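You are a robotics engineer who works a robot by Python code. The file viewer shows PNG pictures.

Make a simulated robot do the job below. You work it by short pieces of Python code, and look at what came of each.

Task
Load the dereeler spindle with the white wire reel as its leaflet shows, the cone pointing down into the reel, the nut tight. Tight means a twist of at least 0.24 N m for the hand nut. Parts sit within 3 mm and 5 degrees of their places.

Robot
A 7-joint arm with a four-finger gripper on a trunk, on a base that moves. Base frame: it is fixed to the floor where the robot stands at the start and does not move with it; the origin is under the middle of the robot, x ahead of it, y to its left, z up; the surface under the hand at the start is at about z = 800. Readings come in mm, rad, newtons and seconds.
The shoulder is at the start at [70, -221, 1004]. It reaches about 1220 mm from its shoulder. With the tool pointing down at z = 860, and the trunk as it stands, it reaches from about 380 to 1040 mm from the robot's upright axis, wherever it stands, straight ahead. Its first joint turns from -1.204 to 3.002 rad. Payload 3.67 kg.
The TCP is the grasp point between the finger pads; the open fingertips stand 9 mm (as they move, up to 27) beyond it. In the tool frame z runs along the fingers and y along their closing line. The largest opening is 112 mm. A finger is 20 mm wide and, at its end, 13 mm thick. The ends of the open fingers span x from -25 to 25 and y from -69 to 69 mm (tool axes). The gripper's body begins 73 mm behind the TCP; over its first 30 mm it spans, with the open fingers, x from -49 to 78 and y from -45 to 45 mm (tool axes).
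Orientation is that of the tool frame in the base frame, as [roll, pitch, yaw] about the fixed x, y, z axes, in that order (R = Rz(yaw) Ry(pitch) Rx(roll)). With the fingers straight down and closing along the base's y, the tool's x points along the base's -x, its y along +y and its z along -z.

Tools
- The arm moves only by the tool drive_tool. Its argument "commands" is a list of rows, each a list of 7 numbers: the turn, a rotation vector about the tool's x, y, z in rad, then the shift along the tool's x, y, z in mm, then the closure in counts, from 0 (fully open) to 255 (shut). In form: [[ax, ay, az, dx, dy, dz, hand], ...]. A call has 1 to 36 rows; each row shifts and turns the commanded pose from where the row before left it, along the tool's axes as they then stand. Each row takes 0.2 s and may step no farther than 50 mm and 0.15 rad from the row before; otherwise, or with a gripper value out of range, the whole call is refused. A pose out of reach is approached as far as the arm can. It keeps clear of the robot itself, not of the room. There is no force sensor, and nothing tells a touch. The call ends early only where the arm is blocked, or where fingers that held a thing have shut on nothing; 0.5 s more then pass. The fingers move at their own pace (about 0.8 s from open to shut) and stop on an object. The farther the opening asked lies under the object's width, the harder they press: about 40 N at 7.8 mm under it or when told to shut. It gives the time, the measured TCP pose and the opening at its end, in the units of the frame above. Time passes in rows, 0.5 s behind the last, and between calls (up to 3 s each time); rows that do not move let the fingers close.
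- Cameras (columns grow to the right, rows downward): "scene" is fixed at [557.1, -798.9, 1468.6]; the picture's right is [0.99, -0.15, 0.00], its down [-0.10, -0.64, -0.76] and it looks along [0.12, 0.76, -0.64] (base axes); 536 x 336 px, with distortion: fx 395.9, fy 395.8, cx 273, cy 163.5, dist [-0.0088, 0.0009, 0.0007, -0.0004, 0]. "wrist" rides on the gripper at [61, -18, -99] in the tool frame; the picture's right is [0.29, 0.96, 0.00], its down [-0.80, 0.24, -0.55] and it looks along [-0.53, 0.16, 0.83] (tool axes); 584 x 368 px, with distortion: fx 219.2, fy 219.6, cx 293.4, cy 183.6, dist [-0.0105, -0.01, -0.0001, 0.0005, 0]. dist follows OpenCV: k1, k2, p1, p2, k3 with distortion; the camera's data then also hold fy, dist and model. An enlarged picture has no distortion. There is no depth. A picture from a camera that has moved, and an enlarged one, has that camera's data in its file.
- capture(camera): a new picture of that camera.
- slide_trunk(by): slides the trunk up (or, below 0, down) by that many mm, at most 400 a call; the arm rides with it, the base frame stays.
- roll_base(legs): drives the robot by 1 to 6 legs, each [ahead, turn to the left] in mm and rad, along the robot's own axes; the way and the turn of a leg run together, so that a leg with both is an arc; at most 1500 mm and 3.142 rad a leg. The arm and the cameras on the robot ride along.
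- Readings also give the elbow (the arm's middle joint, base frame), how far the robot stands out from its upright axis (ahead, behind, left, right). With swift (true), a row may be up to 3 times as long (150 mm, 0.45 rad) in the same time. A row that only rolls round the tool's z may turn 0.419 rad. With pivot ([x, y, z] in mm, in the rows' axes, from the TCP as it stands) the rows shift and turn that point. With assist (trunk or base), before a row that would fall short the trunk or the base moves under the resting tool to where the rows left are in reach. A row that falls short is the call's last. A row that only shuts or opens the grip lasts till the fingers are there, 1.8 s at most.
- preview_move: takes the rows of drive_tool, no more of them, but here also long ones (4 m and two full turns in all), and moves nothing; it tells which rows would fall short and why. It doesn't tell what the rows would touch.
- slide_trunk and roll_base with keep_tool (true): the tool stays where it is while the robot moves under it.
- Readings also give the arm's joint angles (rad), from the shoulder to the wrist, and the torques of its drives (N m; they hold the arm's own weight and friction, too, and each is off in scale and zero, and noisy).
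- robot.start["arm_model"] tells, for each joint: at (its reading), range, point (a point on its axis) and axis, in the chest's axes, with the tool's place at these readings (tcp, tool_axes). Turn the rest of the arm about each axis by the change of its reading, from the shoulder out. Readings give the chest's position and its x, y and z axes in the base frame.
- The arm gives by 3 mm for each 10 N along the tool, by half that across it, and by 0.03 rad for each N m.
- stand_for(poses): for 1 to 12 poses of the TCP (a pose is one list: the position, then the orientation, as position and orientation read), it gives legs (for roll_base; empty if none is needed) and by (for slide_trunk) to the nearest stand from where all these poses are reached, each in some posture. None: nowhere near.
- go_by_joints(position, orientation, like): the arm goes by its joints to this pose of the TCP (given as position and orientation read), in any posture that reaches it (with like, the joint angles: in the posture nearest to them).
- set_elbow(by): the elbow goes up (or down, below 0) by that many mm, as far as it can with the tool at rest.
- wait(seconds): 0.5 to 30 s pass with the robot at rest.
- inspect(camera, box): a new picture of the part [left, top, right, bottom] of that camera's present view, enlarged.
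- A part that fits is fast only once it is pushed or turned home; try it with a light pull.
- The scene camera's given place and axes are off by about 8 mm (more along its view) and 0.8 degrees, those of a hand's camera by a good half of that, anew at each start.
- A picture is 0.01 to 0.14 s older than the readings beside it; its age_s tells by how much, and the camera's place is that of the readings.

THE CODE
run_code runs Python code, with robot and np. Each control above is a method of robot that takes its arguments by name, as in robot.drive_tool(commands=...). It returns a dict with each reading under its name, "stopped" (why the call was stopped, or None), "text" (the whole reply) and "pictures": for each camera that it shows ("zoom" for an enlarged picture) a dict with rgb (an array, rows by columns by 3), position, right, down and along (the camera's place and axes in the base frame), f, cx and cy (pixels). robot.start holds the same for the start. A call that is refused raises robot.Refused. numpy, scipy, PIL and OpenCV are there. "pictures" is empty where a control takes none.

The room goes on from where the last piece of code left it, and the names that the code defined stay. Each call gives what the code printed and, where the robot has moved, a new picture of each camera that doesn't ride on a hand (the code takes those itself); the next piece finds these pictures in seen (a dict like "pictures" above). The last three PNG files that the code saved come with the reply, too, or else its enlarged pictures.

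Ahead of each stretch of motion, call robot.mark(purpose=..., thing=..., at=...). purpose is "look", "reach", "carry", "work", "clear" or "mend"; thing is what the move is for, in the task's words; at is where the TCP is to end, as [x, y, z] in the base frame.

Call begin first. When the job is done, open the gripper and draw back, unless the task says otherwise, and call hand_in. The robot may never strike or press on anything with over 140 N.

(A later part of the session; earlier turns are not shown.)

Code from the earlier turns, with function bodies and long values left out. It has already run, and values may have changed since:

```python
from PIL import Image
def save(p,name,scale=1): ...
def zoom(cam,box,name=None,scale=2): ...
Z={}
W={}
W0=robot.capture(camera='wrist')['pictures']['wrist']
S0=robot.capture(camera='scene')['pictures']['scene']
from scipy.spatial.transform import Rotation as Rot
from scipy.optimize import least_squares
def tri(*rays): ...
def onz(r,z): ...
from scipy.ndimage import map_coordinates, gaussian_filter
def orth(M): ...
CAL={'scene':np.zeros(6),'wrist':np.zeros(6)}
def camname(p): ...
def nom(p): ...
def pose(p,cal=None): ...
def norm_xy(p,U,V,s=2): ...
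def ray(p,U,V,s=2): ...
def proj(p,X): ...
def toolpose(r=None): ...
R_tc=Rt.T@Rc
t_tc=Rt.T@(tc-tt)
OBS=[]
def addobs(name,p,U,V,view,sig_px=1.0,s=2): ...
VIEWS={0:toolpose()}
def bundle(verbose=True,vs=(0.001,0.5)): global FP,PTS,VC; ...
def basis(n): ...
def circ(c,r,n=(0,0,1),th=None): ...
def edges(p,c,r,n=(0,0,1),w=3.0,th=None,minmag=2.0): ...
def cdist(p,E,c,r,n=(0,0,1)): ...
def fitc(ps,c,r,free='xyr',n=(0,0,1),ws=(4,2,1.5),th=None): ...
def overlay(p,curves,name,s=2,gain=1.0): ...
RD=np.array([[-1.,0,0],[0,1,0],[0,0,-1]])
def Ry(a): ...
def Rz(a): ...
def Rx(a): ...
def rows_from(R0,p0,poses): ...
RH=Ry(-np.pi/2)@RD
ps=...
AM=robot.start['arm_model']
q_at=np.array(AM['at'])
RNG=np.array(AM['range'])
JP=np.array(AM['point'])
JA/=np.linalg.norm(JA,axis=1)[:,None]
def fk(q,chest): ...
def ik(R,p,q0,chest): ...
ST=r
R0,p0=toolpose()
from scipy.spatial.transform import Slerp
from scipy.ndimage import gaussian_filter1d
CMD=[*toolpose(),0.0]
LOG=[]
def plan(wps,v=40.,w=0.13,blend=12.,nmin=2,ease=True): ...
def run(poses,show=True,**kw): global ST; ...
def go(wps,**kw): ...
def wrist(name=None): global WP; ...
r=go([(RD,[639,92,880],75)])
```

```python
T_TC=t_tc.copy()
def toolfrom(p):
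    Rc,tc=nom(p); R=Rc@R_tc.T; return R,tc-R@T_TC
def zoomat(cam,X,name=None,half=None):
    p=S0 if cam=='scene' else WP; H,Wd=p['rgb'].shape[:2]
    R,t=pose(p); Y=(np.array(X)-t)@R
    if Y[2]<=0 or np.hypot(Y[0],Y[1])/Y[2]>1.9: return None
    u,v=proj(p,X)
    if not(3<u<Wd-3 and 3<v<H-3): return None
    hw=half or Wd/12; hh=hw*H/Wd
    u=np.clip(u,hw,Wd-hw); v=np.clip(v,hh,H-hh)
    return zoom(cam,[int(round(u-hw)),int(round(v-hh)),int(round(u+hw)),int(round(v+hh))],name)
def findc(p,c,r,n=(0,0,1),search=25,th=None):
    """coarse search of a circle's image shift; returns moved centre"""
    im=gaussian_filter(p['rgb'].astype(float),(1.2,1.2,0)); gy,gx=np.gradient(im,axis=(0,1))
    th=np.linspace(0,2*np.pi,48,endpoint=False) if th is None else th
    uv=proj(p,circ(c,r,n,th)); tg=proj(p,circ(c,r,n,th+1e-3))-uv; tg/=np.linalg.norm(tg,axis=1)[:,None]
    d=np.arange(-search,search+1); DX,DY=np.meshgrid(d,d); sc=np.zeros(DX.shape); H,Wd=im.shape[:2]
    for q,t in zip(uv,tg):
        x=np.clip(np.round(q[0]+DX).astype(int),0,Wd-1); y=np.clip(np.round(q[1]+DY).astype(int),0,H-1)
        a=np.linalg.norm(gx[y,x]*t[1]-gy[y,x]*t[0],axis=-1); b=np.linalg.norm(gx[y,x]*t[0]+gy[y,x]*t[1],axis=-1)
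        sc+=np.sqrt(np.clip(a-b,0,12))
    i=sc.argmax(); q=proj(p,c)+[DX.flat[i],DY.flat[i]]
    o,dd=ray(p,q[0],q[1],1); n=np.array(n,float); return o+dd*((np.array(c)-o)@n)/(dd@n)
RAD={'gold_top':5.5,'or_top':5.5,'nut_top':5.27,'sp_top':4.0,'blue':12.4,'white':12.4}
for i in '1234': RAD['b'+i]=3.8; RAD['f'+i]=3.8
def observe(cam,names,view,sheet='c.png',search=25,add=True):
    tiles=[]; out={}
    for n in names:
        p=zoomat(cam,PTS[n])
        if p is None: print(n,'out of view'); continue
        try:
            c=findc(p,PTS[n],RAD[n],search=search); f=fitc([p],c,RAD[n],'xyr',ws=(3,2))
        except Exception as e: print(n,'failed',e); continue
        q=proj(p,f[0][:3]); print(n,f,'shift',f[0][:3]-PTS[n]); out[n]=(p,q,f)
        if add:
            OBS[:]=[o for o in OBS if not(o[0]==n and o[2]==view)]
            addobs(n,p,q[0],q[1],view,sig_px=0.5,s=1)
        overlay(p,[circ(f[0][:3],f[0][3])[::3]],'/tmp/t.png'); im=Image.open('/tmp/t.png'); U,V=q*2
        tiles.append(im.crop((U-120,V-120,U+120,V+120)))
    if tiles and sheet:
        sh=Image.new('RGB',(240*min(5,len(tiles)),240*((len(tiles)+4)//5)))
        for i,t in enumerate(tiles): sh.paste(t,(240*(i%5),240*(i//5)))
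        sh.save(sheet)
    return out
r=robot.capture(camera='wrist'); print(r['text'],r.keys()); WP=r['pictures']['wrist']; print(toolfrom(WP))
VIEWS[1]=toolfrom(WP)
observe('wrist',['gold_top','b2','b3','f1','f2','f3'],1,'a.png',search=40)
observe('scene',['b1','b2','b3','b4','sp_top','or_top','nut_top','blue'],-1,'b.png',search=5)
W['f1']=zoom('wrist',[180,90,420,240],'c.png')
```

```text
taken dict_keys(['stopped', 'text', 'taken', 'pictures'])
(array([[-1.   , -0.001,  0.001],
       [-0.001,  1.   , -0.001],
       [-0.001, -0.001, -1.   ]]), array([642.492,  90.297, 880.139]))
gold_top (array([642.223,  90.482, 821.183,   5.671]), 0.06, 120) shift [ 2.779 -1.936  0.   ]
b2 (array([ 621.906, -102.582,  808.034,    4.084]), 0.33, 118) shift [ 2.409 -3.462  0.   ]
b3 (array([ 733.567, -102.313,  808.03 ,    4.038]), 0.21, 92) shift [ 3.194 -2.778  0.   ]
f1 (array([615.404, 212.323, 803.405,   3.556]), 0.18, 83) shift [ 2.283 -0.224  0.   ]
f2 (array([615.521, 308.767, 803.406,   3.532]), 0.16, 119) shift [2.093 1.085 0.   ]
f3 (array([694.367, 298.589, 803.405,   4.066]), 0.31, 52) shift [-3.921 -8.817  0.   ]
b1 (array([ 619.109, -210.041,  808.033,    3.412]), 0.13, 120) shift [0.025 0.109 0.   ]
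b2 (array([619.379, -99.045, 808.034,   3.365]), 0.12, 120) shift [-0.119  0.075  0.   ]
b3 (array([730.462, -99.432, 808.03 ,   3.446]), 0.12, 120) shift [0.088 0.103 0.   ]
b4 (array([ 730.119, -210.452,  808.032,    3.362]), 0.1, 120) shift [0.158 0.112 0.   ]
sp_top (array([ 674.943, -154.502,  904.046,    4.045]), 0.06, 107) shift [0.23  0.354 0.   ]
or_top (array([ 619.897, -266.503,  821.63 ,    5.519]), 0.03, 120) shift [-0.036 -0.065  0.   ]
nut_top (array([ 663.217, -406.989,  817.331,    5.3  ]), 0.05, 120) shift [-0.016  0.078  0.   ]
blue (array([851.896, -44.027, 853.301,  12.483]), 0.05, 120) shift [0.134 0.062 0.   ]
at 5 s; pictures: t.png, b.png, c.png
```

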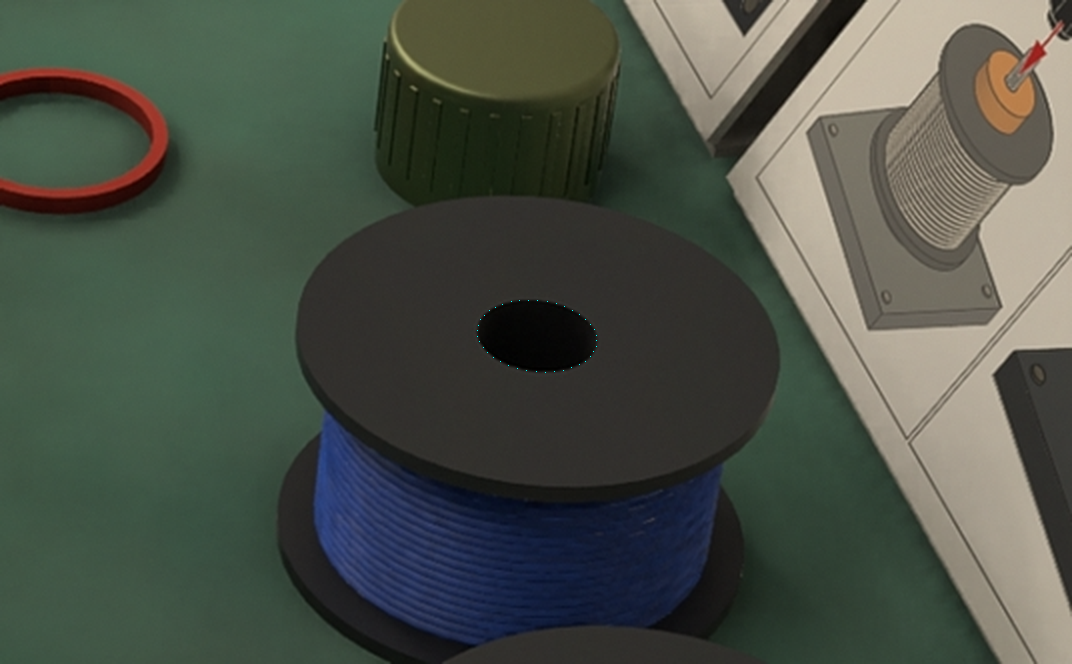

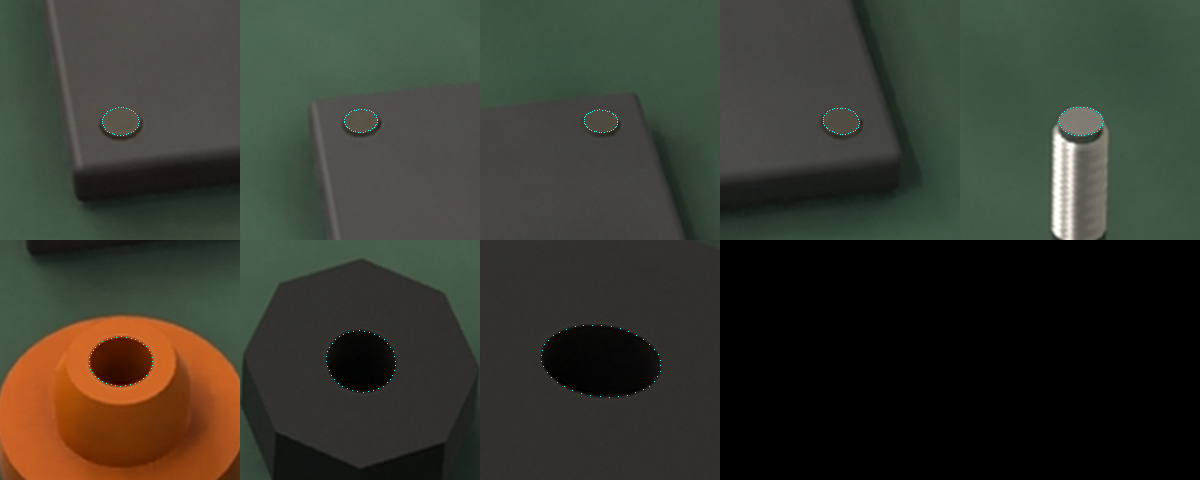

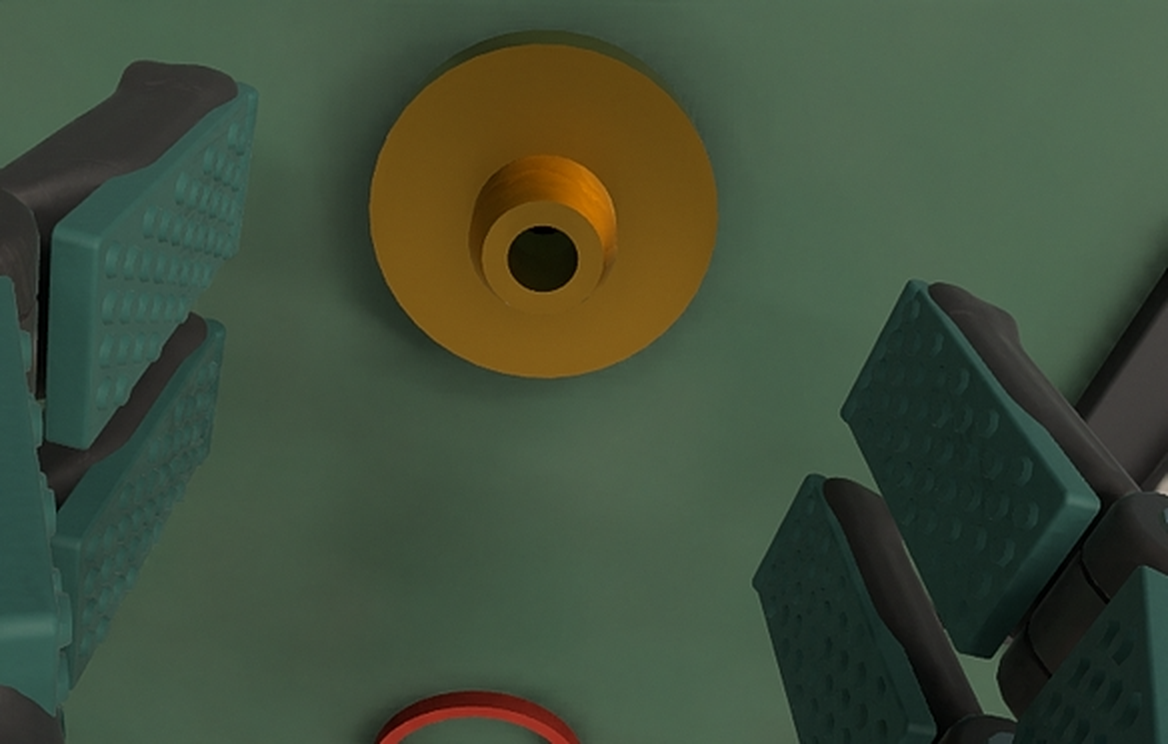

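```python
T_TC=np.array([61.2,-18.1,-99.3])
def overlay(p,curves,name=None,s=2,gain=1.0):
    im=np.array(Image.fromarray(np.clip(p['rgb']*gain,0,255).astype(np.uint8)).resize((p['rgb'].shape[1]*s,p['rgb'].shape[0]*s),Image.LANCZOS))
    for X in curves:
        for q in (proj(p,X).reshape(-1,2)+0.5)*s-0.5:
            if 0<=q[0]<im.shape[1]-1 and 0<=q[1]<im.shape[0]-1: im[int(round(q[1])),int(round(q[0]))]=(0,255,255)
    im=Image.fromarray(im)
    if name: im.save(name)
    return im
def observe(cam,names,view,sheet='c.png',search=25,add=True):
    tiles=[]; out={}
    for n in names:
        p=zoomat(cam,PTS[n])
        if p is None: print(n,'out of view'); continue
        try:
            c=findc(p,PTS[n],RAD[n],search=search); f=fitc([p],c,RAD[n],'xyr',ws=(2,1.5))
        except Exception as e: print(n,'failed',e); continue
        q=proj(p,f[0][:3]); print(n,f,'shift',f[0][:3]-PTS[n]); out[n]=(p,q,f)
        if add:
            OBS[:]=[o for o in OBS if not(o[0]==n and o[2]==view)]
            addobs(n,p,q[0],q[1],view,sig_px=0.5,s=1)
        im=overlay(p,[circ(f[0][:3],f[0][3])[::3]],gain=1.5); U,V=q*2
        tiles.append(im.crop((U-120,V-120,U+120,V+120)))
    if tiles and sheet:
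        sh=Image.new('RGB',(240*min(5,len(tiles)),240*((len(tiles)+4)//5)))
        for i,t in enumerate(tiles): sh.paste(t,(240*(i%5),240*(i//5)))
        sh.save(sheet)
    return out
for i in '1234': RAD['b'+i]=3.45; RAD['f'+i]=3.45
OBS[:]=[o for o in OBS if not(o[0]=='f3' and o[2]==1)]
bundle(False,vs=(0.003,1.0))
observe('wrist',['gold_top','b2','b3','f1','f2','f3'],1,'a.png',search=15)
bundle(vs=(0.003,1.0))
def cam_in_tool():
    c=CAL['wrist']; return R_tc@Rot.from_rotvec(c[:3]).as_matrix(), T_TC+R_tc@c[3:]
def fingerfit(p,pts):
    R2,t2=cam_in_tool()
    def res(x):
        o=[]
        for U,V,sd,k in pts:
            Y=(np.array([[FP[0],FP[1],-FP[1],-FP[0]][k],sd*x[0]+x[2],x[1]])-t2)@R2; o+=list((Y[:2]/Y[2]-norm_xy(p,U,V))*p['f']*2)
        return o
    s=least_squares(res,[30,20,0]); return s.x,s.fun
print(fingerfit(W['f1'],[(259,87,-1,0),(239,252,-1,1),(227,321,-1,2),(210,457,-1,3),(910,280,1,0),(840,414,1,1),(809,473,1,2),(751,583,1,3)]))
Z['h1']=zoom('scene',[200,62,335,147],'b.png')
```

```text
gold_top (array([640.991,  90.157, 824.467,   5.544]), 0.06, 120) shift [ 0.472 -0.327  0.   ]
b2 (array([ 621.361, -100.219,  811.002,    3.472]), 0.26, 110) shift [ 0.688 -0.835  0.   ]
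b3 (array([ 731.851, -100.362,  810.997,    3.454]), 0.15, 109) shift [ 1.002 -0.732  0.   ]
f1 (array([614.886, 209.148, 807.082,   3.447]), 0.17, 120) shift [ 0.456 -0.227  0.   ]
f2 (array([615.085, 303.19 , 807.08 ,   3.438]), 0.17, 114) shift [ 0.437 -0.094  0.   ]
f3 (array([699.153, 302.842, 807.084,   3.442]), 0.09, 115) shift [ 0.459 -0.243  0.   ]
scene [ -4.196 -10.598   7.799] [-7.177  3.059 13.911] sd [2.219 2.506 2.355] [2.65  2.487 5.148]
wrist [-0.805 -5.262  1.468] [ 1.698 -1.976 -0.565] sd [2.398 2.927 1.92 ] [0.45  0.457 0.996]
fing [25.219  5.036 56.459  8.859]
rms 0.3092683845096252 f [ 0.  -0.3 -0.3  0.4  0.4  0.6 -0.  -1.6  0.6 -0.  -0.2  0.4 -0.3  0.1 -0.2 -0.1  0.1 -0.1  0.1 -0.3]
view 0 [-1.463 -0.838  1.093] [ 0.971 -0.299  0.36 ]
view 1 [-0.027 -0.807 -0.46 ] [-0.658  0.339 -0.069]
b1 [ 620.465 -209.38   811.36 ] [1.073 1.601 1.748]
b2 [620.694 -99.219 811.359] [0.915 1.15  1.748]
b3 [730.814 -99.449 811.361] [1.177 1.207 1.749]
b4 [ 730.584 -209.609  811.36 ] [1.291 1.647 1.749]
blue [851.152 -44.552 856.498] [1.699 1.226 1.608]
f1 [614.315 209.131 807.489] [1.058 1.416 2.021]
f2 [614.551 303.011 807.493] [1.231 1.936 2.021]
f3 [698.493 302.795 807.484] [1.418 1.938 2.023]
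f4 [698.254 208.915 807.485] [1.272 1.425 2.022]
gold_top [640.384  90.467 824.645] [0.932 0.925 1.759]
nut_top [ 664.247 -404.88   820.957] [1.534 2.647 1.851]
or_top [ 621.264 -265.351  824.801] [1.183 1.899 1.754]
ring [786.523 116.271 804.249] [1.679 1.623 2.335]
sp_top [ 675.613 -154.421  906.68 ] [1.059 1.363 1.377]
(array([39.503, 21.092,  0.009]), array([ 1.464, -0.153, -1.627,  0.447,  0.252,  4.035, -0.745, -2.892,  1.076, -2.59 , -0.17 , -0.307, -0.767,  1.134,  0.484, -0.313]))
at 5 s; pictures: a.png, b.png
```

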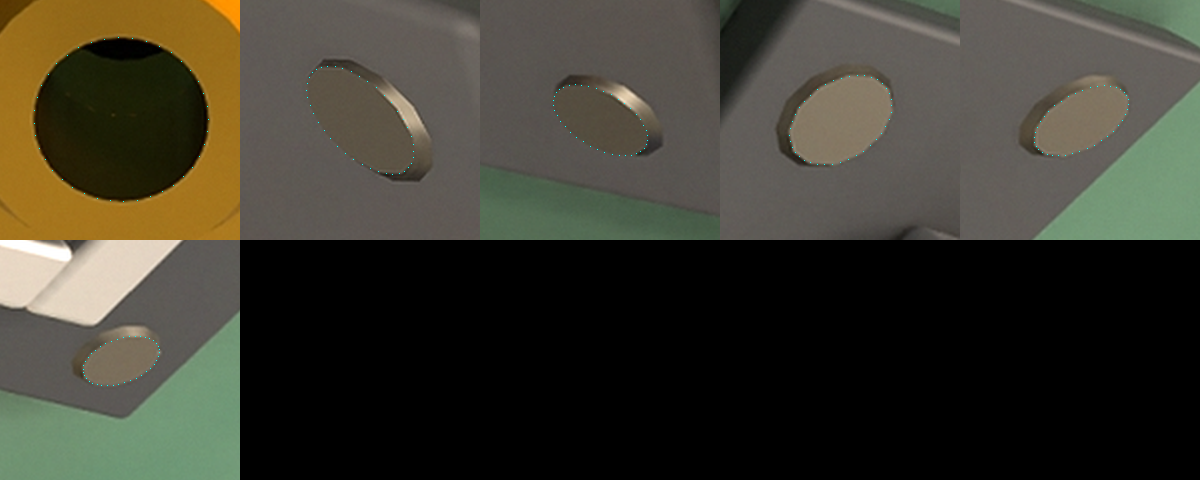

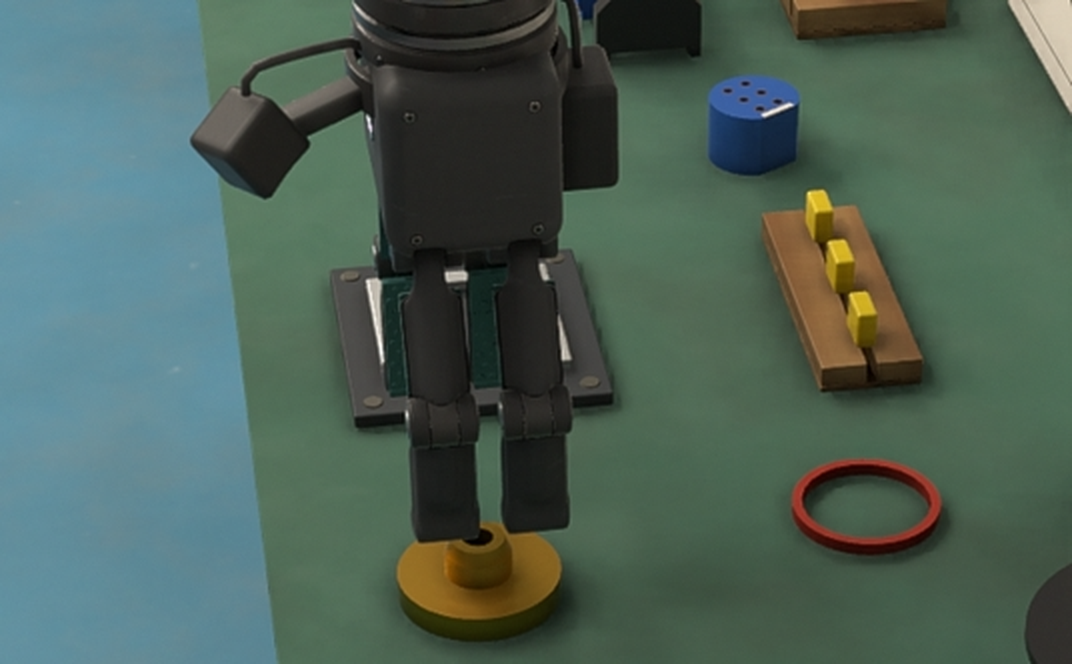

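```python
def ext(g): return 27-(59-np.sqrt(59**2-(g/2-13.5)**2))
def cnt(g): return int(round(75*(112-g)/33.6)) if g>78.4 else int(round(75+180*(78.4-g)/78.4))
VNOM={0:W0,1:WP}
def pose(p,cal=None):
    R,t=nom(p); c=(cal or CAL)[camname(p)]
    R2,t2=R@Rot.from_rotvec(c[:3]).as_matrix(), t+R@c[3:]
    if camname(p)=='wrist':
        for v,q in VNOM.items():
            if v in VC and np.allclose(q['position'],p['position']) and np.allclose(q['along'],p['along']):
                return Rot.from_rotvec(VC[v][:3]).as_matrix()@R2,t2+VC[v][3:]
    return R2,t2
def truetool(p=None,show=True):
    Rc,tc=pose(p or WP); R2,t2=cam_in_tool(); R=Rc@R2.T; t=tc-R@t2
    if show: print('true tool',t,'minus cmd',t-CMD[1],'rot vs cmd',Rot.from_matrix(R@CMD[0].T).as_rotvec()*1000)
    return R,t
truetool(); print(truetool(W0,False))
for r_ in (robot.start,ST):
    R,t,_,_=fk(np.array(r_['joint angles']),np.array(r_['chest position'])); print('fk',t,Rot.from_matrix(R@RD.T).as_rotvec()*1000)
g=PTS['gold_top']
for nm,dz,r in (('hole',0,5.5),('top',0,9.5),('fl',-14,29)):
    print(nm,fitc([Z['gold'],W['gold'],W['f1']],g+[0,0,dz],r,'xyzr',ws=(3,2,1.5)))
```

```text
true tool [640.431  90.727 881.23 ] minus cmd [ 1.431 -1.273  1.23 ] rot vs cmd [-1.229 -1.943  0.173]
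(array([[-1.   , -0.001,  0.001],
       [-0.001,  1.   , -0.001],
       [-0.001, -0.001, -1.   ]]), array([ 633.946,    8.048, 1100.599]))
fk [ 635.399    9.583 1098.232] [1.2   0.    0.082]
fk [642.301  91.597 881.453] [-0.845 -4.416 -0.728]
hole (array([640.461,  90.462, 824.551,   5.481]), 0.21, 360)
top (array([640.44 ,  90.437, 824.565,   9.487]), 0.17, 328)
fl (array([640.464,  90.427, 810.536,  29.035]), 0.17, 360)
at 5 s; pictures: none, as the robot has not moved
```

```python
P=plan([(RD,[639,91.8,826.7],85)],v=25)
P.append((RD,P[-1][1],cnt(52)))
run(P); wrist('a.png'); zoom('scene',[215,95,304,151],'b.png');
```

```text
rows 5 stopped None t 7.5 cmd [639.   91.8 826.7] g 136 pos [640.9  92.1 826. ] err [ 1.9  0.3 -0.7] rot [-0.002 -0.005  0.001] gap 56.3
  q [2.4, -0.225, 0.387, 1.573, -0.147, -0.81, 0.534] tau [39.17, 13.93, 0.7, -11.8, 0.08, 0.48, -0.19]
cam in tool [  61.111  -18.723 -100.177]
at 8 s; pictures: scene, a.png, b.png
```

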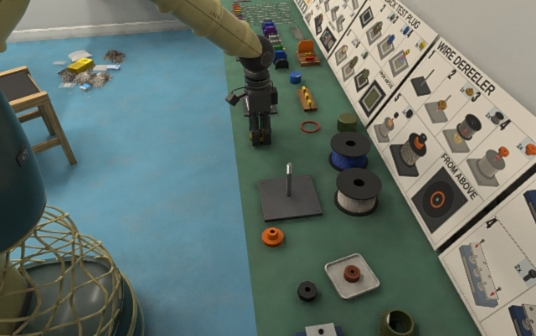

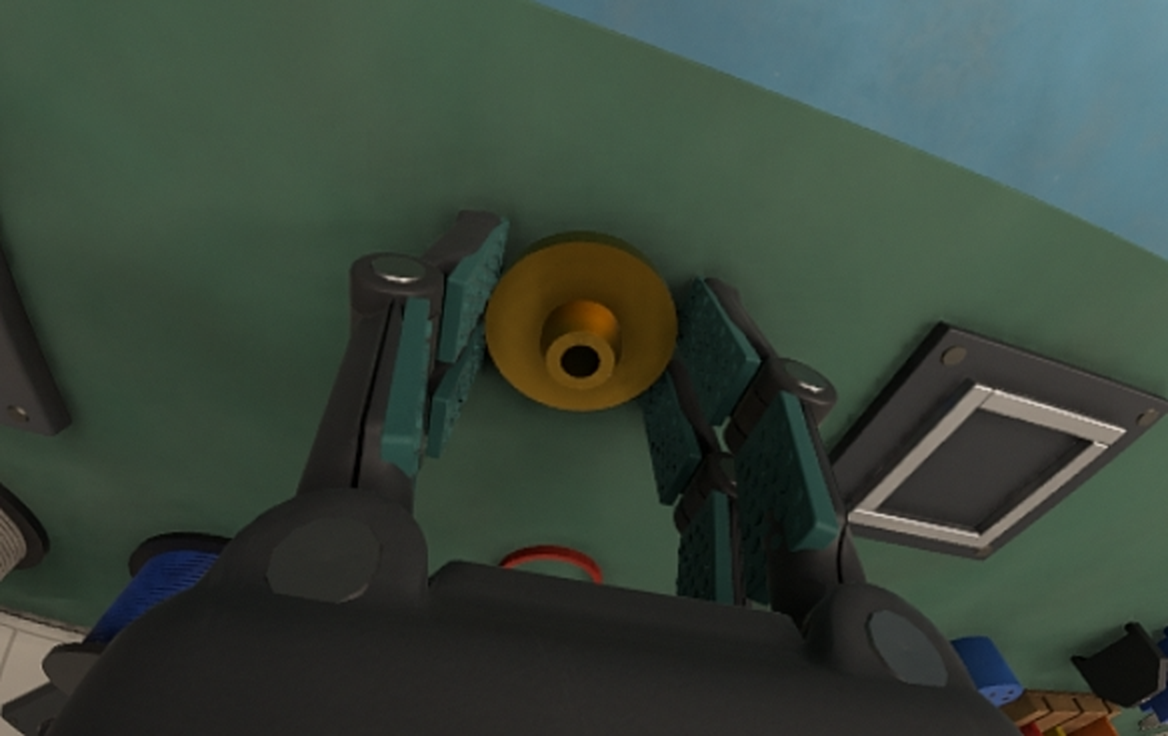

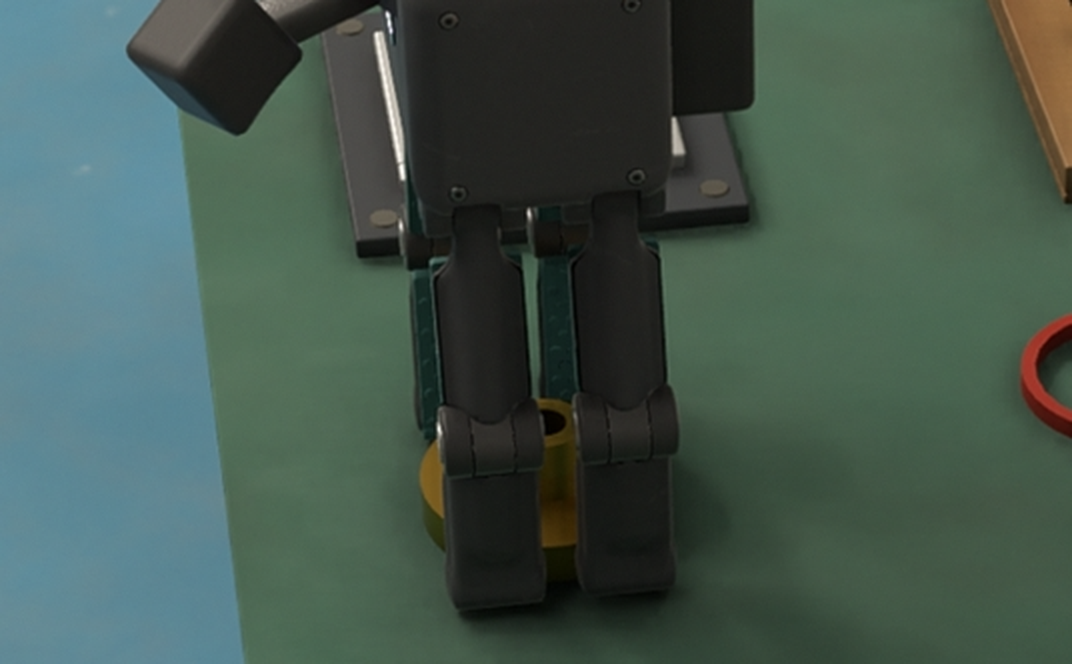

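```python
VS=(0.003,1.0)
def newview(names,sheet='c.png',search=40,verbose=False):
    v=max(VNOM)+1; VNOM[v]=WP; VIEWS[v]=toolfrom(WP)
    observe('wrist',names,v,sheet,search=search); bundle(verbose,vs=VS); truetool(); return v
def heldfit(ps,circles,c,n,ws=(8,4,2,1.5),fixn=False):
    """circles: (offset along n, radius[, th]); fits centre and axis"""
    c=np.array(c,float); n=np.array(n,float)
    for w in ws:
        Es=[[edges(p,c+n*k[0],k[1],n,w,k[2] if len(k)>2 else None) for k in circles] for p in ps]
        a,b,_=basis(n)
        def un(x):
            m=n+a*x[3]/50+b*x[4]/50; return c+x[:3],m/np.linalg.norm(m)
        def res(x):
            cc,m=un(x); return np.concatenate([cdist(p,E,cc+m*k[0],k[1],m) for p,EE in zip(ps,Es) for E,k in zip(EE,circles) if len(E)]+[x[3:]*(100 if fixn else 0.01)])
        s=least_squares(res,np.zeros(5),loss='cauchy',f_scale=0.5 if w<3 else 1.5,diff_step=None); c,n=un(s.x)
    return c,n,round(float(np.median(np.abs(s.fun))),2),len(s.fun)
newview(['f1','f2','f3','b3'],'b.png')
GOLD=[(0,5.5),(0,9.5),(-14,29.03)]
p=zoomat('wrist',PTS['gold_top']-[0,0,10],half=85)
c=findc(p,PTS['gold_top'],5.5); f=heldfit([p],GOLD,c,[0,0,1]); R,t=truetool(); print(f,'in tool',R.T@(f[0]-t),R.T@f[1]); gin=R.T@(f[0]-t)
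sp=PTS['sp_top']; print(sp)
robot.mark(purpose='carry',thing='gold lower seat onto the spindle',at=[float(sp[0]),float(sp[1]),838])
go([(RD,[639,91.8,870],136),(RD,[650,10,945],136),(RD,[674.2,-153.3,941.5],136)])
wrist('a.png'); zoom('scene',[225,125,360,210],'c.png');
```

```text
f1 (array([615.206, 208.317, 807.489,   3.413]), 0.22, 119) shift [ 0.891 -0.814  0.   ]
f2 (array([615.461, 301.33 , 807.493,   3.411]), 0.18, 114) shift [ 0.911 -1.681  0.   ]
f3 (array([698.629, 301.17 , 807.484,   3.408]), 0.11, 111) shift [ 0.136 -1.626  0.   ]
b3 (array([730.521, -97.375, 811.361,   3.415]), 0.19, 112) shift [-0.293  2.074  0.   ]
true tool [639.966  91.226 827.209] minus cmd [ 0.966 -0.574  0.509] rot vs cmd [-1.313 -2.127 -0.561]
true tool [639.966  91.226 827.209] minus cmd [ 0.966 -0.574  0.509] rot vs cmd [-1.313 -2.127 -0.561]
(array([640.585,  91.069, 823.99 ]), array([0.001, 0.001, 1.   ]), 0.14, 347) in tool [-0.613 -0.152  3.22 ] [-0.003 -0.    -1.   ]
[ 676.087 -154.761  906.162]
rows 10 stopped None t 10.5 cmd [ 674.2 -153.3  941.5] g 136 pos [ 678.4 -152.   940.2] err [ 4.2  1.3 -1.3] rot [-0.    -0.005  0.001] gap 56.3
  q [2.529, 0.093, 0.232, 1.607, -0.255, -0.96, 0.29] tau [40.58, 1.02, 3.86, -13.26, 0.11, 0.27, -0.3]
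cam in tool [ 63.215 -19.503 -99.509]
at 11 s; pictures: scene, b.png, a.png, c.png
```

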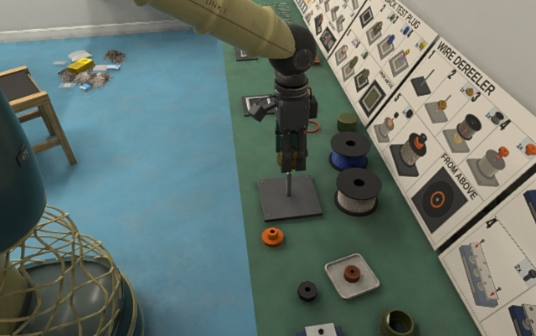

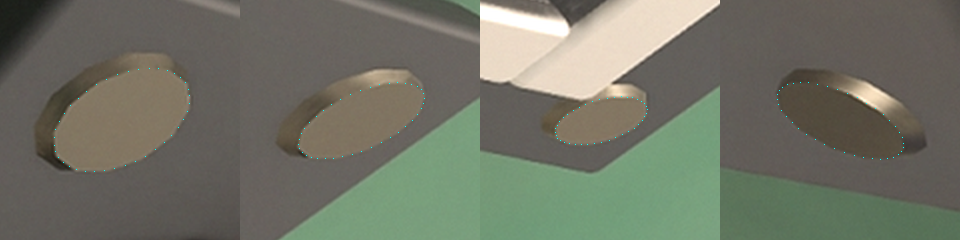

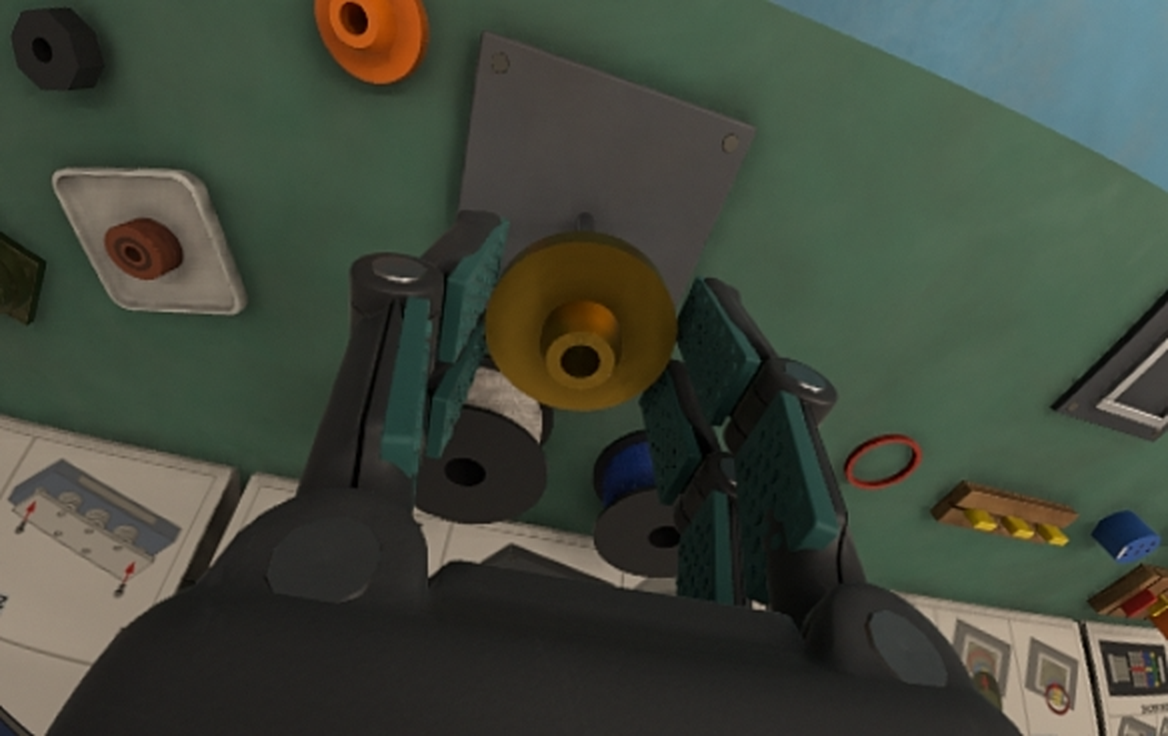

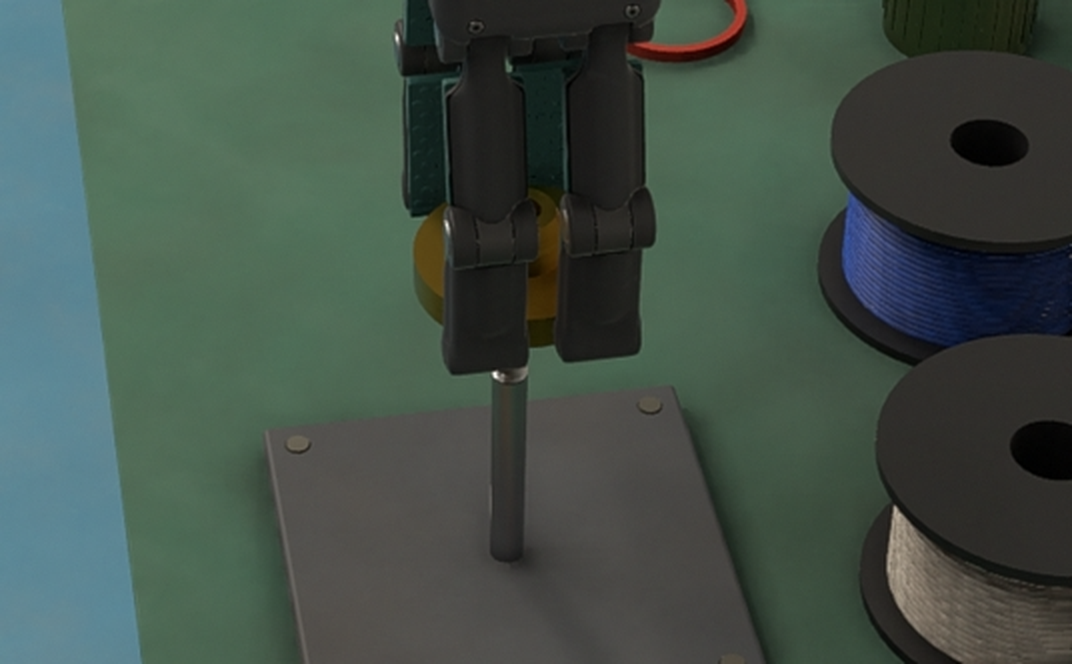

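```python
PTS['white']=onz(ray(Z['reel'],580,259),PTS['blue'][2])
observe('scene',['white'],-1,None,search=5)
newview(['b1','b2','or_top','nut_top','white','f4'],'b.png',search=30,verbose=True)
R,t=truetool(); c0=t+R@gin
p=zoomat('wrist',c0-[0,0,10],half=85)
f=heldfit([p],GOLD,c0,[0,0,1]); sp=PTS['sp_top']; print(f,'in tool',R.T@(f[0]-t),R.T@f[1]); print('bottom minus spindle top',f[0]-24*f[1]-sp)
cs=[circ(f[0]+f[1]*a,b,f[1]) for a,b in GOLD+[(-24,29.03)]]+[circ(sp-[0,0,95.7],5)]
overlay(p,cs,'a.png',gain=1.5)
overlay(zoomat('scene',c0-[0,0,30]),cs,'c.png',gain=1.5);
```

```text
white (array([ 827.684, -185.767,  855.86 ,   12.441]), 0.04, 120) shift [0.087 0.13  0.   ]
b1 (array([ 619.202, -209.014,  810.586,    3.439]), 0.23, 120) shift [-1.577  0.81   0.   ]
b2 (array([619.509, -99.396, 810.584,   3.423]), 0.19, 120) shift [-1.553  0.007  0.   ]
or_top (array([ 619.996, -264.572,  824.059,    5.52 ]), 0.04, 120) shift [-1.555  1.359  0.   ]
nut_top (array([ 662.692, -403.592,  820.211,    5.298]), 0.09, 120) shift [-1.888  2.233  0.   ]
white (array([ 824.376, -185.266,  855.86 ,   12.394]), 0.12, 118) shift [-3.22   0.631  0.   ]
f4 (array([696.807, 205.83 , 806.599,   3.396]), 0.09, 115) shift [-2.181 -3.684  0.   ]
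scene [-4.695 -9.476  8.485] [-8.239  2.909 13.862] sd [1.822 2.098 2.036] [2.183 1.9   3.332]
wrist [-1.3   -5.151  2.084] [ 1.675 -2.01  -0.667] sd [1.806 2.382 1.824] [0.372 0.412 0.972]
fing [25.238  5.04  56.486  8.818]
rms 0.28953955901050354 f [-0.  -0.2 -0.3  0.5  0.4  0.7 -0.  -1.5  0.6 -0.2 -0.2  0.3 -0.2  0.  -0.2 -0.2  0.1 -0.2  0.1 -0.4]
view 0 [-0.843 -0.69   0.622] [ 1.05  -0.337 -0.268]
view 1 [-0.456 -0.555 -0.945] [-0.468  0.789 -0.763]
view 2 [-0.753  0.738 -0.167] [-0.956 -0.007  0.37 ]
view 3 [ 1.385 -1.359 -0.089] [ 0.72  -0.31   1.173]
b1 [ 620.324 -209.083  810.634] [0.864 0.93  1.283]
b2 [620.676 -98.91  810.634] [0.747 0.698 1.282]
b3 [730.872 -99.263 810.634] [0.902 0.732 1.283]
b4 [ 730.52  -209.435  810.634] [0.997 0.958 1.284]
blue [851.362 -44.495 855.832] [1.222 0.881 1.255]
f1 [614.688 209.902 806.398] [0.901 1.045 1.481]
f2 [615.01  304.063 806.4  ] [1.047 1.389 1.482]
f3 [699.175 303.769 806.395] [1.148 1.393 1.482]
f4 [698.848 209.608 806.393] [1.022 1.053 1.482]
gold_top [640.602  90.849 823.858] [0.785 0.709 1.332]
nut_top [ 663.944 -404.567  819.951] [1.226 1.546 1.358]
or_top [ 621.085 -264.958  823.958] [0.942 1.092 1.292]
ring [786.952 116.595 803.408] [1.379 1.46  1.98 ]
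sp_top [ 675.565 -154.181  906.092] [0.844 0.798 1.114]
white [ 826.814 -185.422  856.069] [1.227 0.968 1.223]
true tool [ 676.983 -153.883  941.469] minus cmd [ 2.783 -0.583 -0.031] rot vs cmd [-1.082 -3.475 -1.042]
true tool [ 676.983 -153.883  941.469] minus cmd [ 2.783 -0.583 -0.031] rot vs cmd [-1.082 -3.475 -1.042]
(array([ 677.662, -154.042,  938.2  ]), array([-0.001,  0.   ,  1.   ]), 0.16, 348) in tool [-0.668 -0.155  3.271] [-0.002 -0.001 -1.   ]
bottom minus spindle top [2.124 0.135 8.107]
at 11 s; pictures: b.png, a.png, c.png
```

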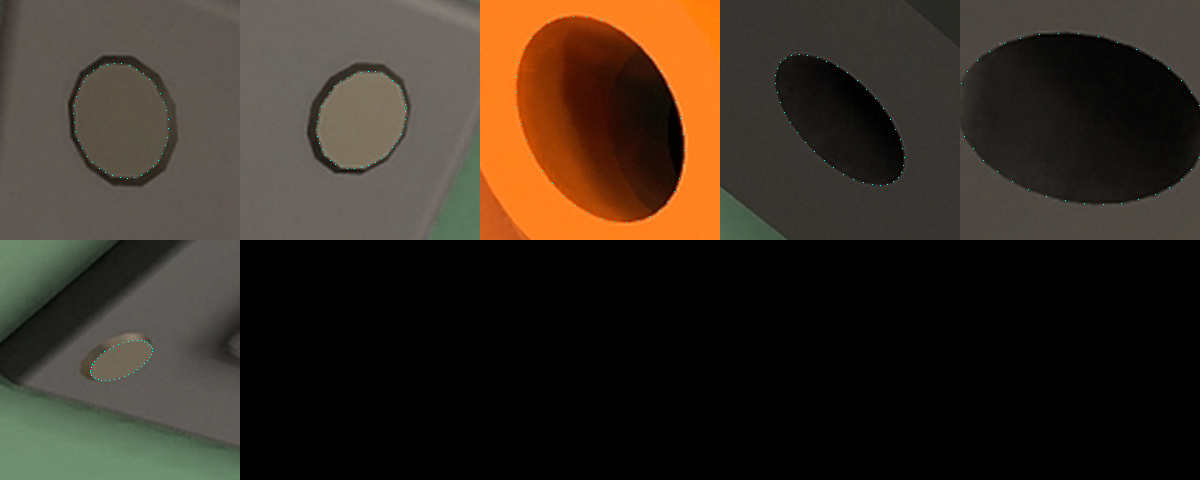

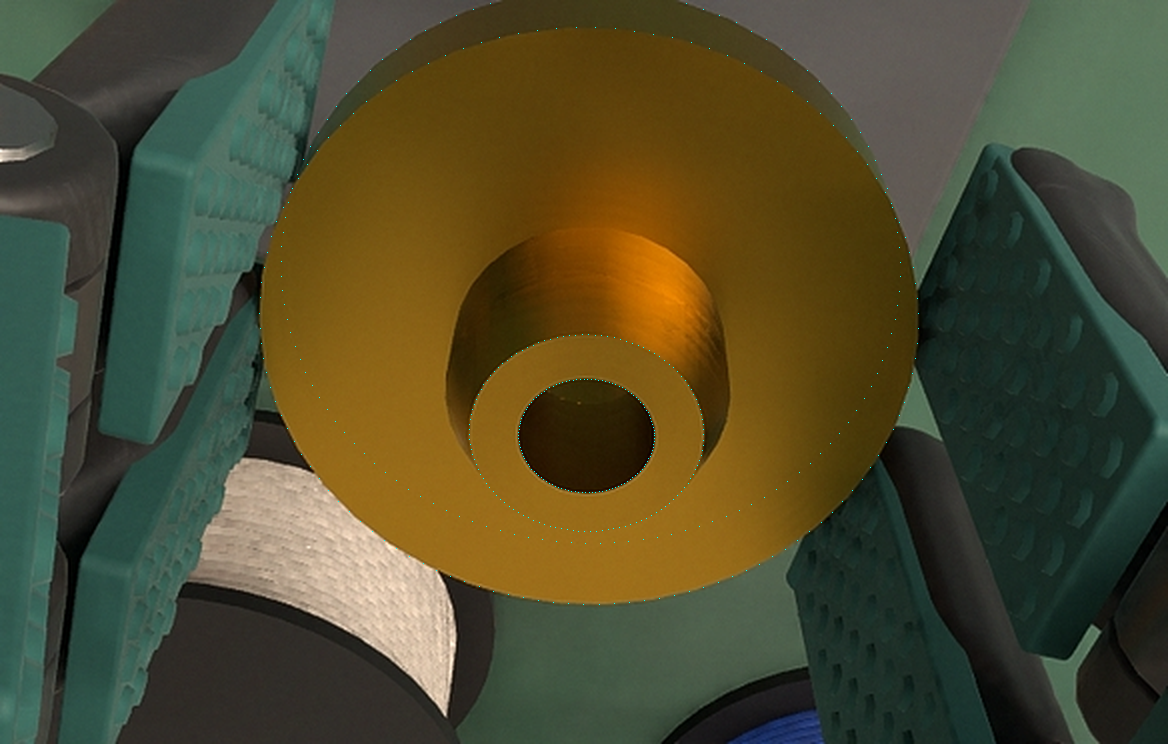

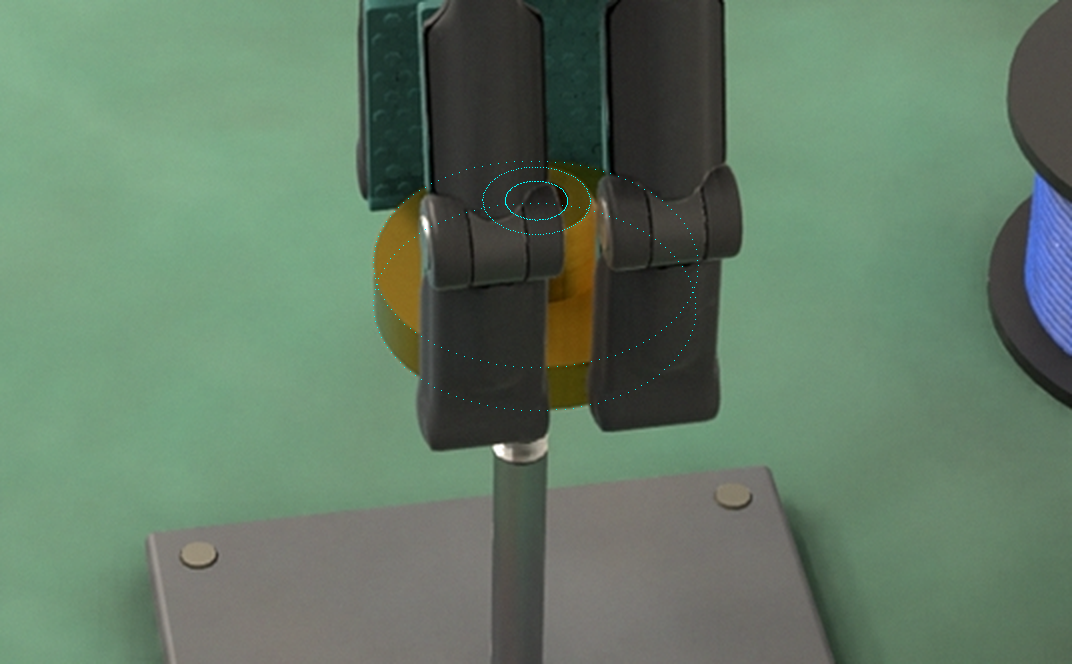

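```python
def rel(d,g=None,R=None,**kw): return go([(CMD[0] if R is None else R,CMD[1]+np.array(d,float),CMD[2] if g is None else g)],**kw)
def meas_gold(names):
    wrist(); newview(names,'b.png',search=30)
    R,t=truetool(show=False); c0=t+R@gin
    p=zoomat('wrist',c0-[0,0,10],half=85)
    f=heldfit([p],GOLD,c0,[0,0,1]); sp=PTS['sp_top']; print(f,'in tool',R.T@(f[0]-t),R.T@f[1]); e=f[0]-24*f[1]-sp; print('bottom minus spindle top',e)
    overlay(p,[circ(f[0]+f[1]*a,b,f[1]) for a,b in GOLD],'a.png',gain=1.5); return e
rel([-2.1,-0.14,-6.5],v=5)
e=meas_gold(['b1','b2','or_top','nut_top','white','f4'])
```

```text
rows 3 stopped None t 11.5 cmd [ 672.1  -153.44  935.  ] g 136 pos [ 673. -153.  935.] err [0.9  0.44 0.  ] rot [-0.    -0.005  0.001] gap 56.3
  q [2.531, 0.091, 0.23, 1.623, -0.257, -0.946, 0.291] tau [40.46, 1.58, 2.97, -13.51, 0.0, 0.31, -0.26]
cam in tool [  62.509  -17.504 -100.507]
b1 (array([ 618.842, -208.334,  810.634,    3.458]), 0.21, 120) shift [-1.482  0.749  0.   ]
b2 (array([619.299, -98.144, 810.634,   3.444]), 0.18, 120) shift [-1.377  0.766  0.   ]
or_top (array([ 619.566, -264.245,  823.958,    5.549]), 0.06, 120) shift [-1.519  0.713  0.   ]
nut_top (array([ 662.406, -404.294,  819.951,    5.335]), 0.08, 120) shift [-1.538  0.273  0.   ]
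white (array([ 825.201, -184.663,  856.069,   12.473]), 0.11, 120) shift [-1.614  0.759  0.   ]
f4 (array([697.553, 208.847, 806.393,   3.423]), 0.09, 117) shift [-1.294 -0.762  0.   ]
true tool [ 672.267 -153.434  935.981] minus cmd [0.167 0.006 0.981] rot vs cmd [-1.698 -2.329 -1.108]
(array([ 672.988, -153.59 ,  932.639]), array([-0.   ,  0.001,  1.   ]), 0.15, 353) in tool [-0.713 -0.149  3.344] [-0.002 -0.001 -1.   ]
bottom minus spindle top [-2.176  0.228  2.382]
at 12 s; pictures: scene, b.png, a.png
```

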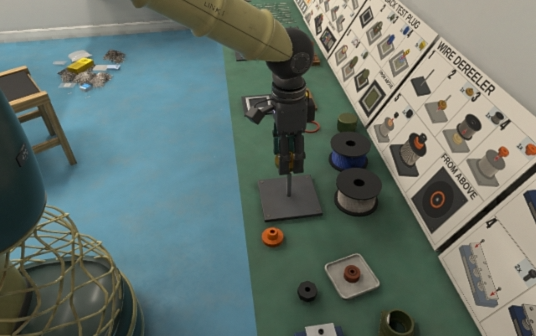

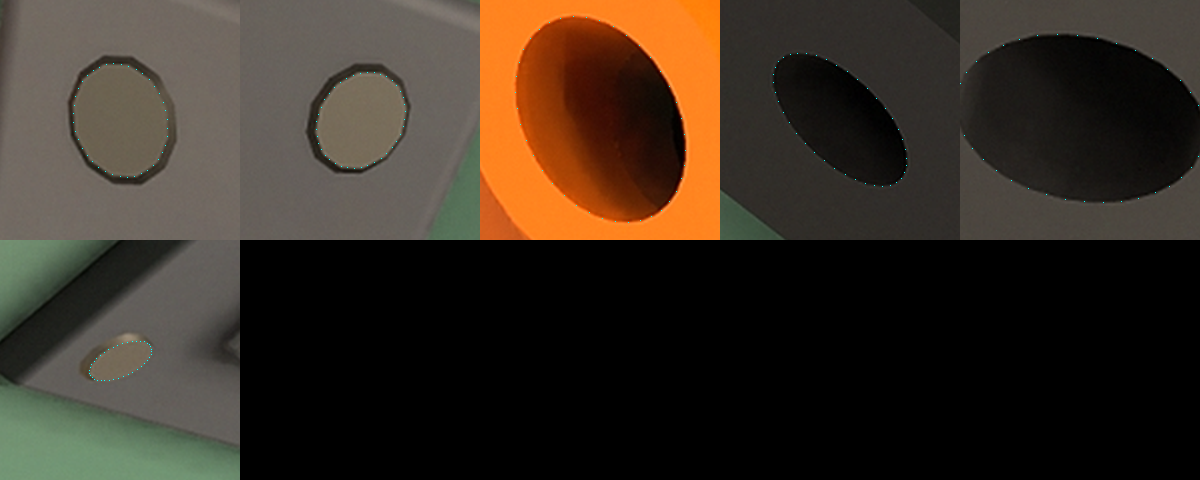

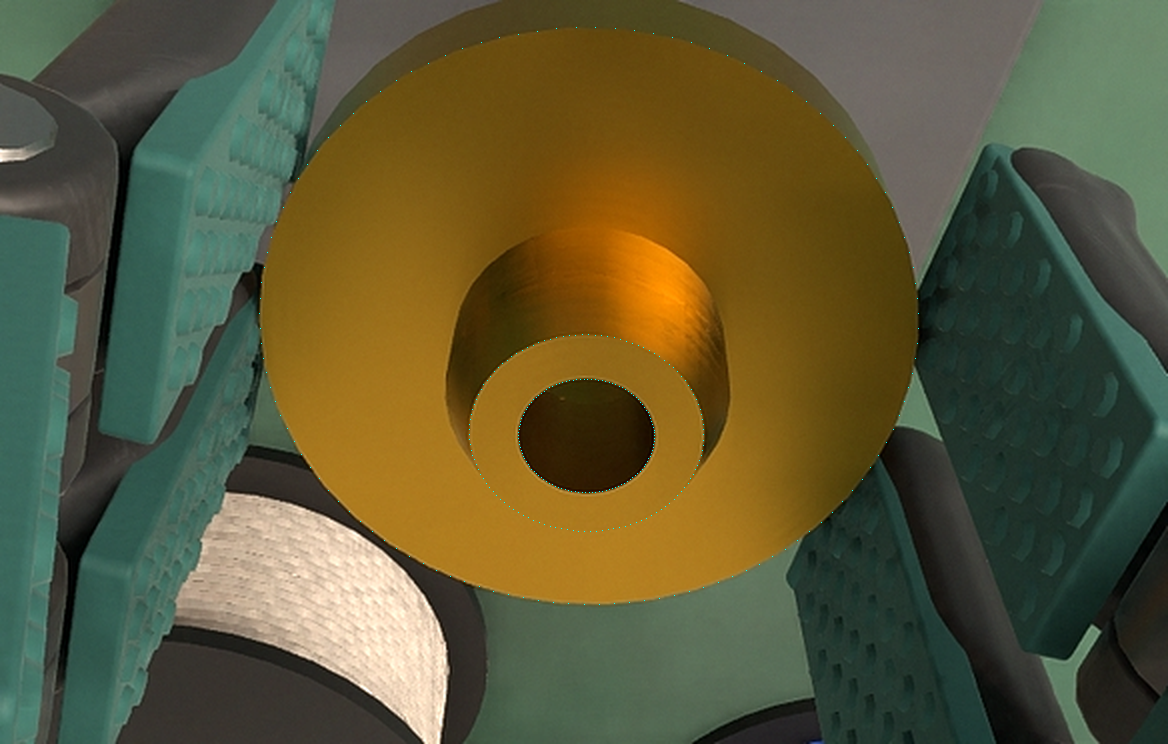

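```python
def hist(k=0):
    for R,p,g,r_ in LOG[k:]:
        A=orth(np.array(r_['chest axes']).T); Rq,t,_,_=fk(np.array(r_['joint angles']),np.zeros(3)); t=A@t+r_['chest position']
        print('cmd',p,'read-cmd',np.array(r_['position'])-p,'fk-cmd',t-p,'chest',r_['chest position'],r_['robot x, y, heading'])
hist()
for v in VNOM: print(v,truetool(VNOM[v],False)[1],toolfrom(VNOM[v])[1])
print(ST['text'])
```

```text
cmd [639.  92. 880.] read-cmd [ 3.3 -0.6 -0.6] fk-cmd [ 3.267 -0.315  1.31 ] chest [-118.9, -0.1, 1004.3] [-116.9, 0.5, 0.001]
cmd [639.   91.8 826.7] read-cmd [ 1.9  0.3 -0.7] fk-cmd [1.616 0.206 0.365] chest [-118.9, -0.1, 1004.4] [-116.9, 0.5, 0.001]
cmd [ 674.2 -153.3  941.5] read-cmd [ 4.2  1.3 -1.3] fk-cmd [ 4.828 -0.114 -0.153] chest [-118.6, -0.4, 1004.3] [-116.9, 0.5, 0.001]
cmd [ 672.1  -153.44  935.  ] read-cmd [0.9  0.44 0.  ] fk-cmd [2.439 0.397 1.144] chest [-118.7, -0.4, 1004.3] [-116.9, 0.5, 0.001]
0 [ 633.854    8.142 1099.759] [ 632.911    8.423 1100.211]
1 [640.451  91.117 880.579] [641.001  90.419 881.248]
2 [639.596  91.339 827.173] [640.767  91.436 826.735]
3 [ 676.645 -153.478  941.446] [ 676.127 -153.703  940.185]
4 [ 672.267 -153.434  935.981] [ 671.354 -152.839  935.916]
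t: 11.5
position: [673.0, -153.0, 935.0]
orientation: [3.142, 0.005, -3.141]
finger_gap: 56.3
joint angles: [2.531, 0.091, 0.23, 1.623, -0.257, -0.946, 0.291]
joint torques: [40.46, 1.58, 2.97, -13.51, 0.0, 0.31, -0.26]
elbow: [277.9, -262.2, 1412.4]
joints allow a turn about the tool's z of: [1.745, -3.84]
trunk travel left (down, up): [-452.0, 388.0]
robot x, y, heading: [-116.9, 0.5, 0.001]
stands out: [856.0, 280.0, 300.0, 332.0]
chest position: [-118.7, -0.4, 1004.3]
chest axes: [[1.0, 0.0, -0.0002], [0.0, 1.0, 0.0003], [0.0002, -0.0003, 1.0]]
at 12 s; pictures: none, as the robot has not moved
```

```python
rel([2.05,-0.2,-2.2],v=3)
e=meas_gold(['b1','b2','or_top','nut_top','white','f4']); hist(-1)
```

```text
rows 3 stopped None t 12.3 cmd [ 674.15 -153.64  932.8 ] g 136 pos [ 676.3 -152.4  931.9] err [ 2.15  1.24 -0.9 ] rot [-0.    -0.003  0.001] gap 56.3
  q [2.527, 0.093, 0.23, 1.621, -0.257, -0.942, 0.29] tau [41.32, 0.91, 3.18, -13.39, 0.02, 0.39, -0.27]
cam in tool [ 62.912 -19.503 -99.981]
b1 (array([ 620.01 , -208.461,  810.903,    3.433]), 0.19, 120) shift [0.033 0.162 0.   ]
b2 (array([620.453, -98.818, 810.904,   3.423]), 0.18, 120) shift [ 0.055 -0.206  0.   ]
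or_top (array([ 620.806, -264.076,  824.22 ,    5.516]), 0.05, 120) shift [0.106 0.324 0.   ]
nut_top (array([ 663.398, -403.107,  820.231,    5.293]), 0.07, 120) shift [-0.027  0.727  0.   ]
white (array([ 825.127, -184.873,  856.232,   12.387]), 0.1, 120) shift [-1.095  0.199  0.   ]
f4 (array([698.436, 207.66 , 806.497,   3.411]), 0.1, 116) shift [-0.281 -1.833  0.   ]
true tool [ 674.144 -154.161  933.032] minus cmd [-0.006 -0.521  0.232] rot vs cmd [-1.403 -1.367 -1.283]
(array([ 674.843, -154.327,  929.734]), array([0., 0., 1.]), 0.14, 355) in tool [-0.694 -0.16   3.299] [-0.002 -0.001 -1.   ]
bottom minus spindle top [-0.372 -0.54  -0.446]
cmd [ 674.15 -153.64  932.8 ] read-cmd [ 2.15  1.24 -0.9 ] fk-cmd [2.179 0.097 1.022] chest [-118.5, -0.4, 1004.2] [-116.9, 0.5, 0.001]
at 12 s; pictures: scene, b.png, a.png
```

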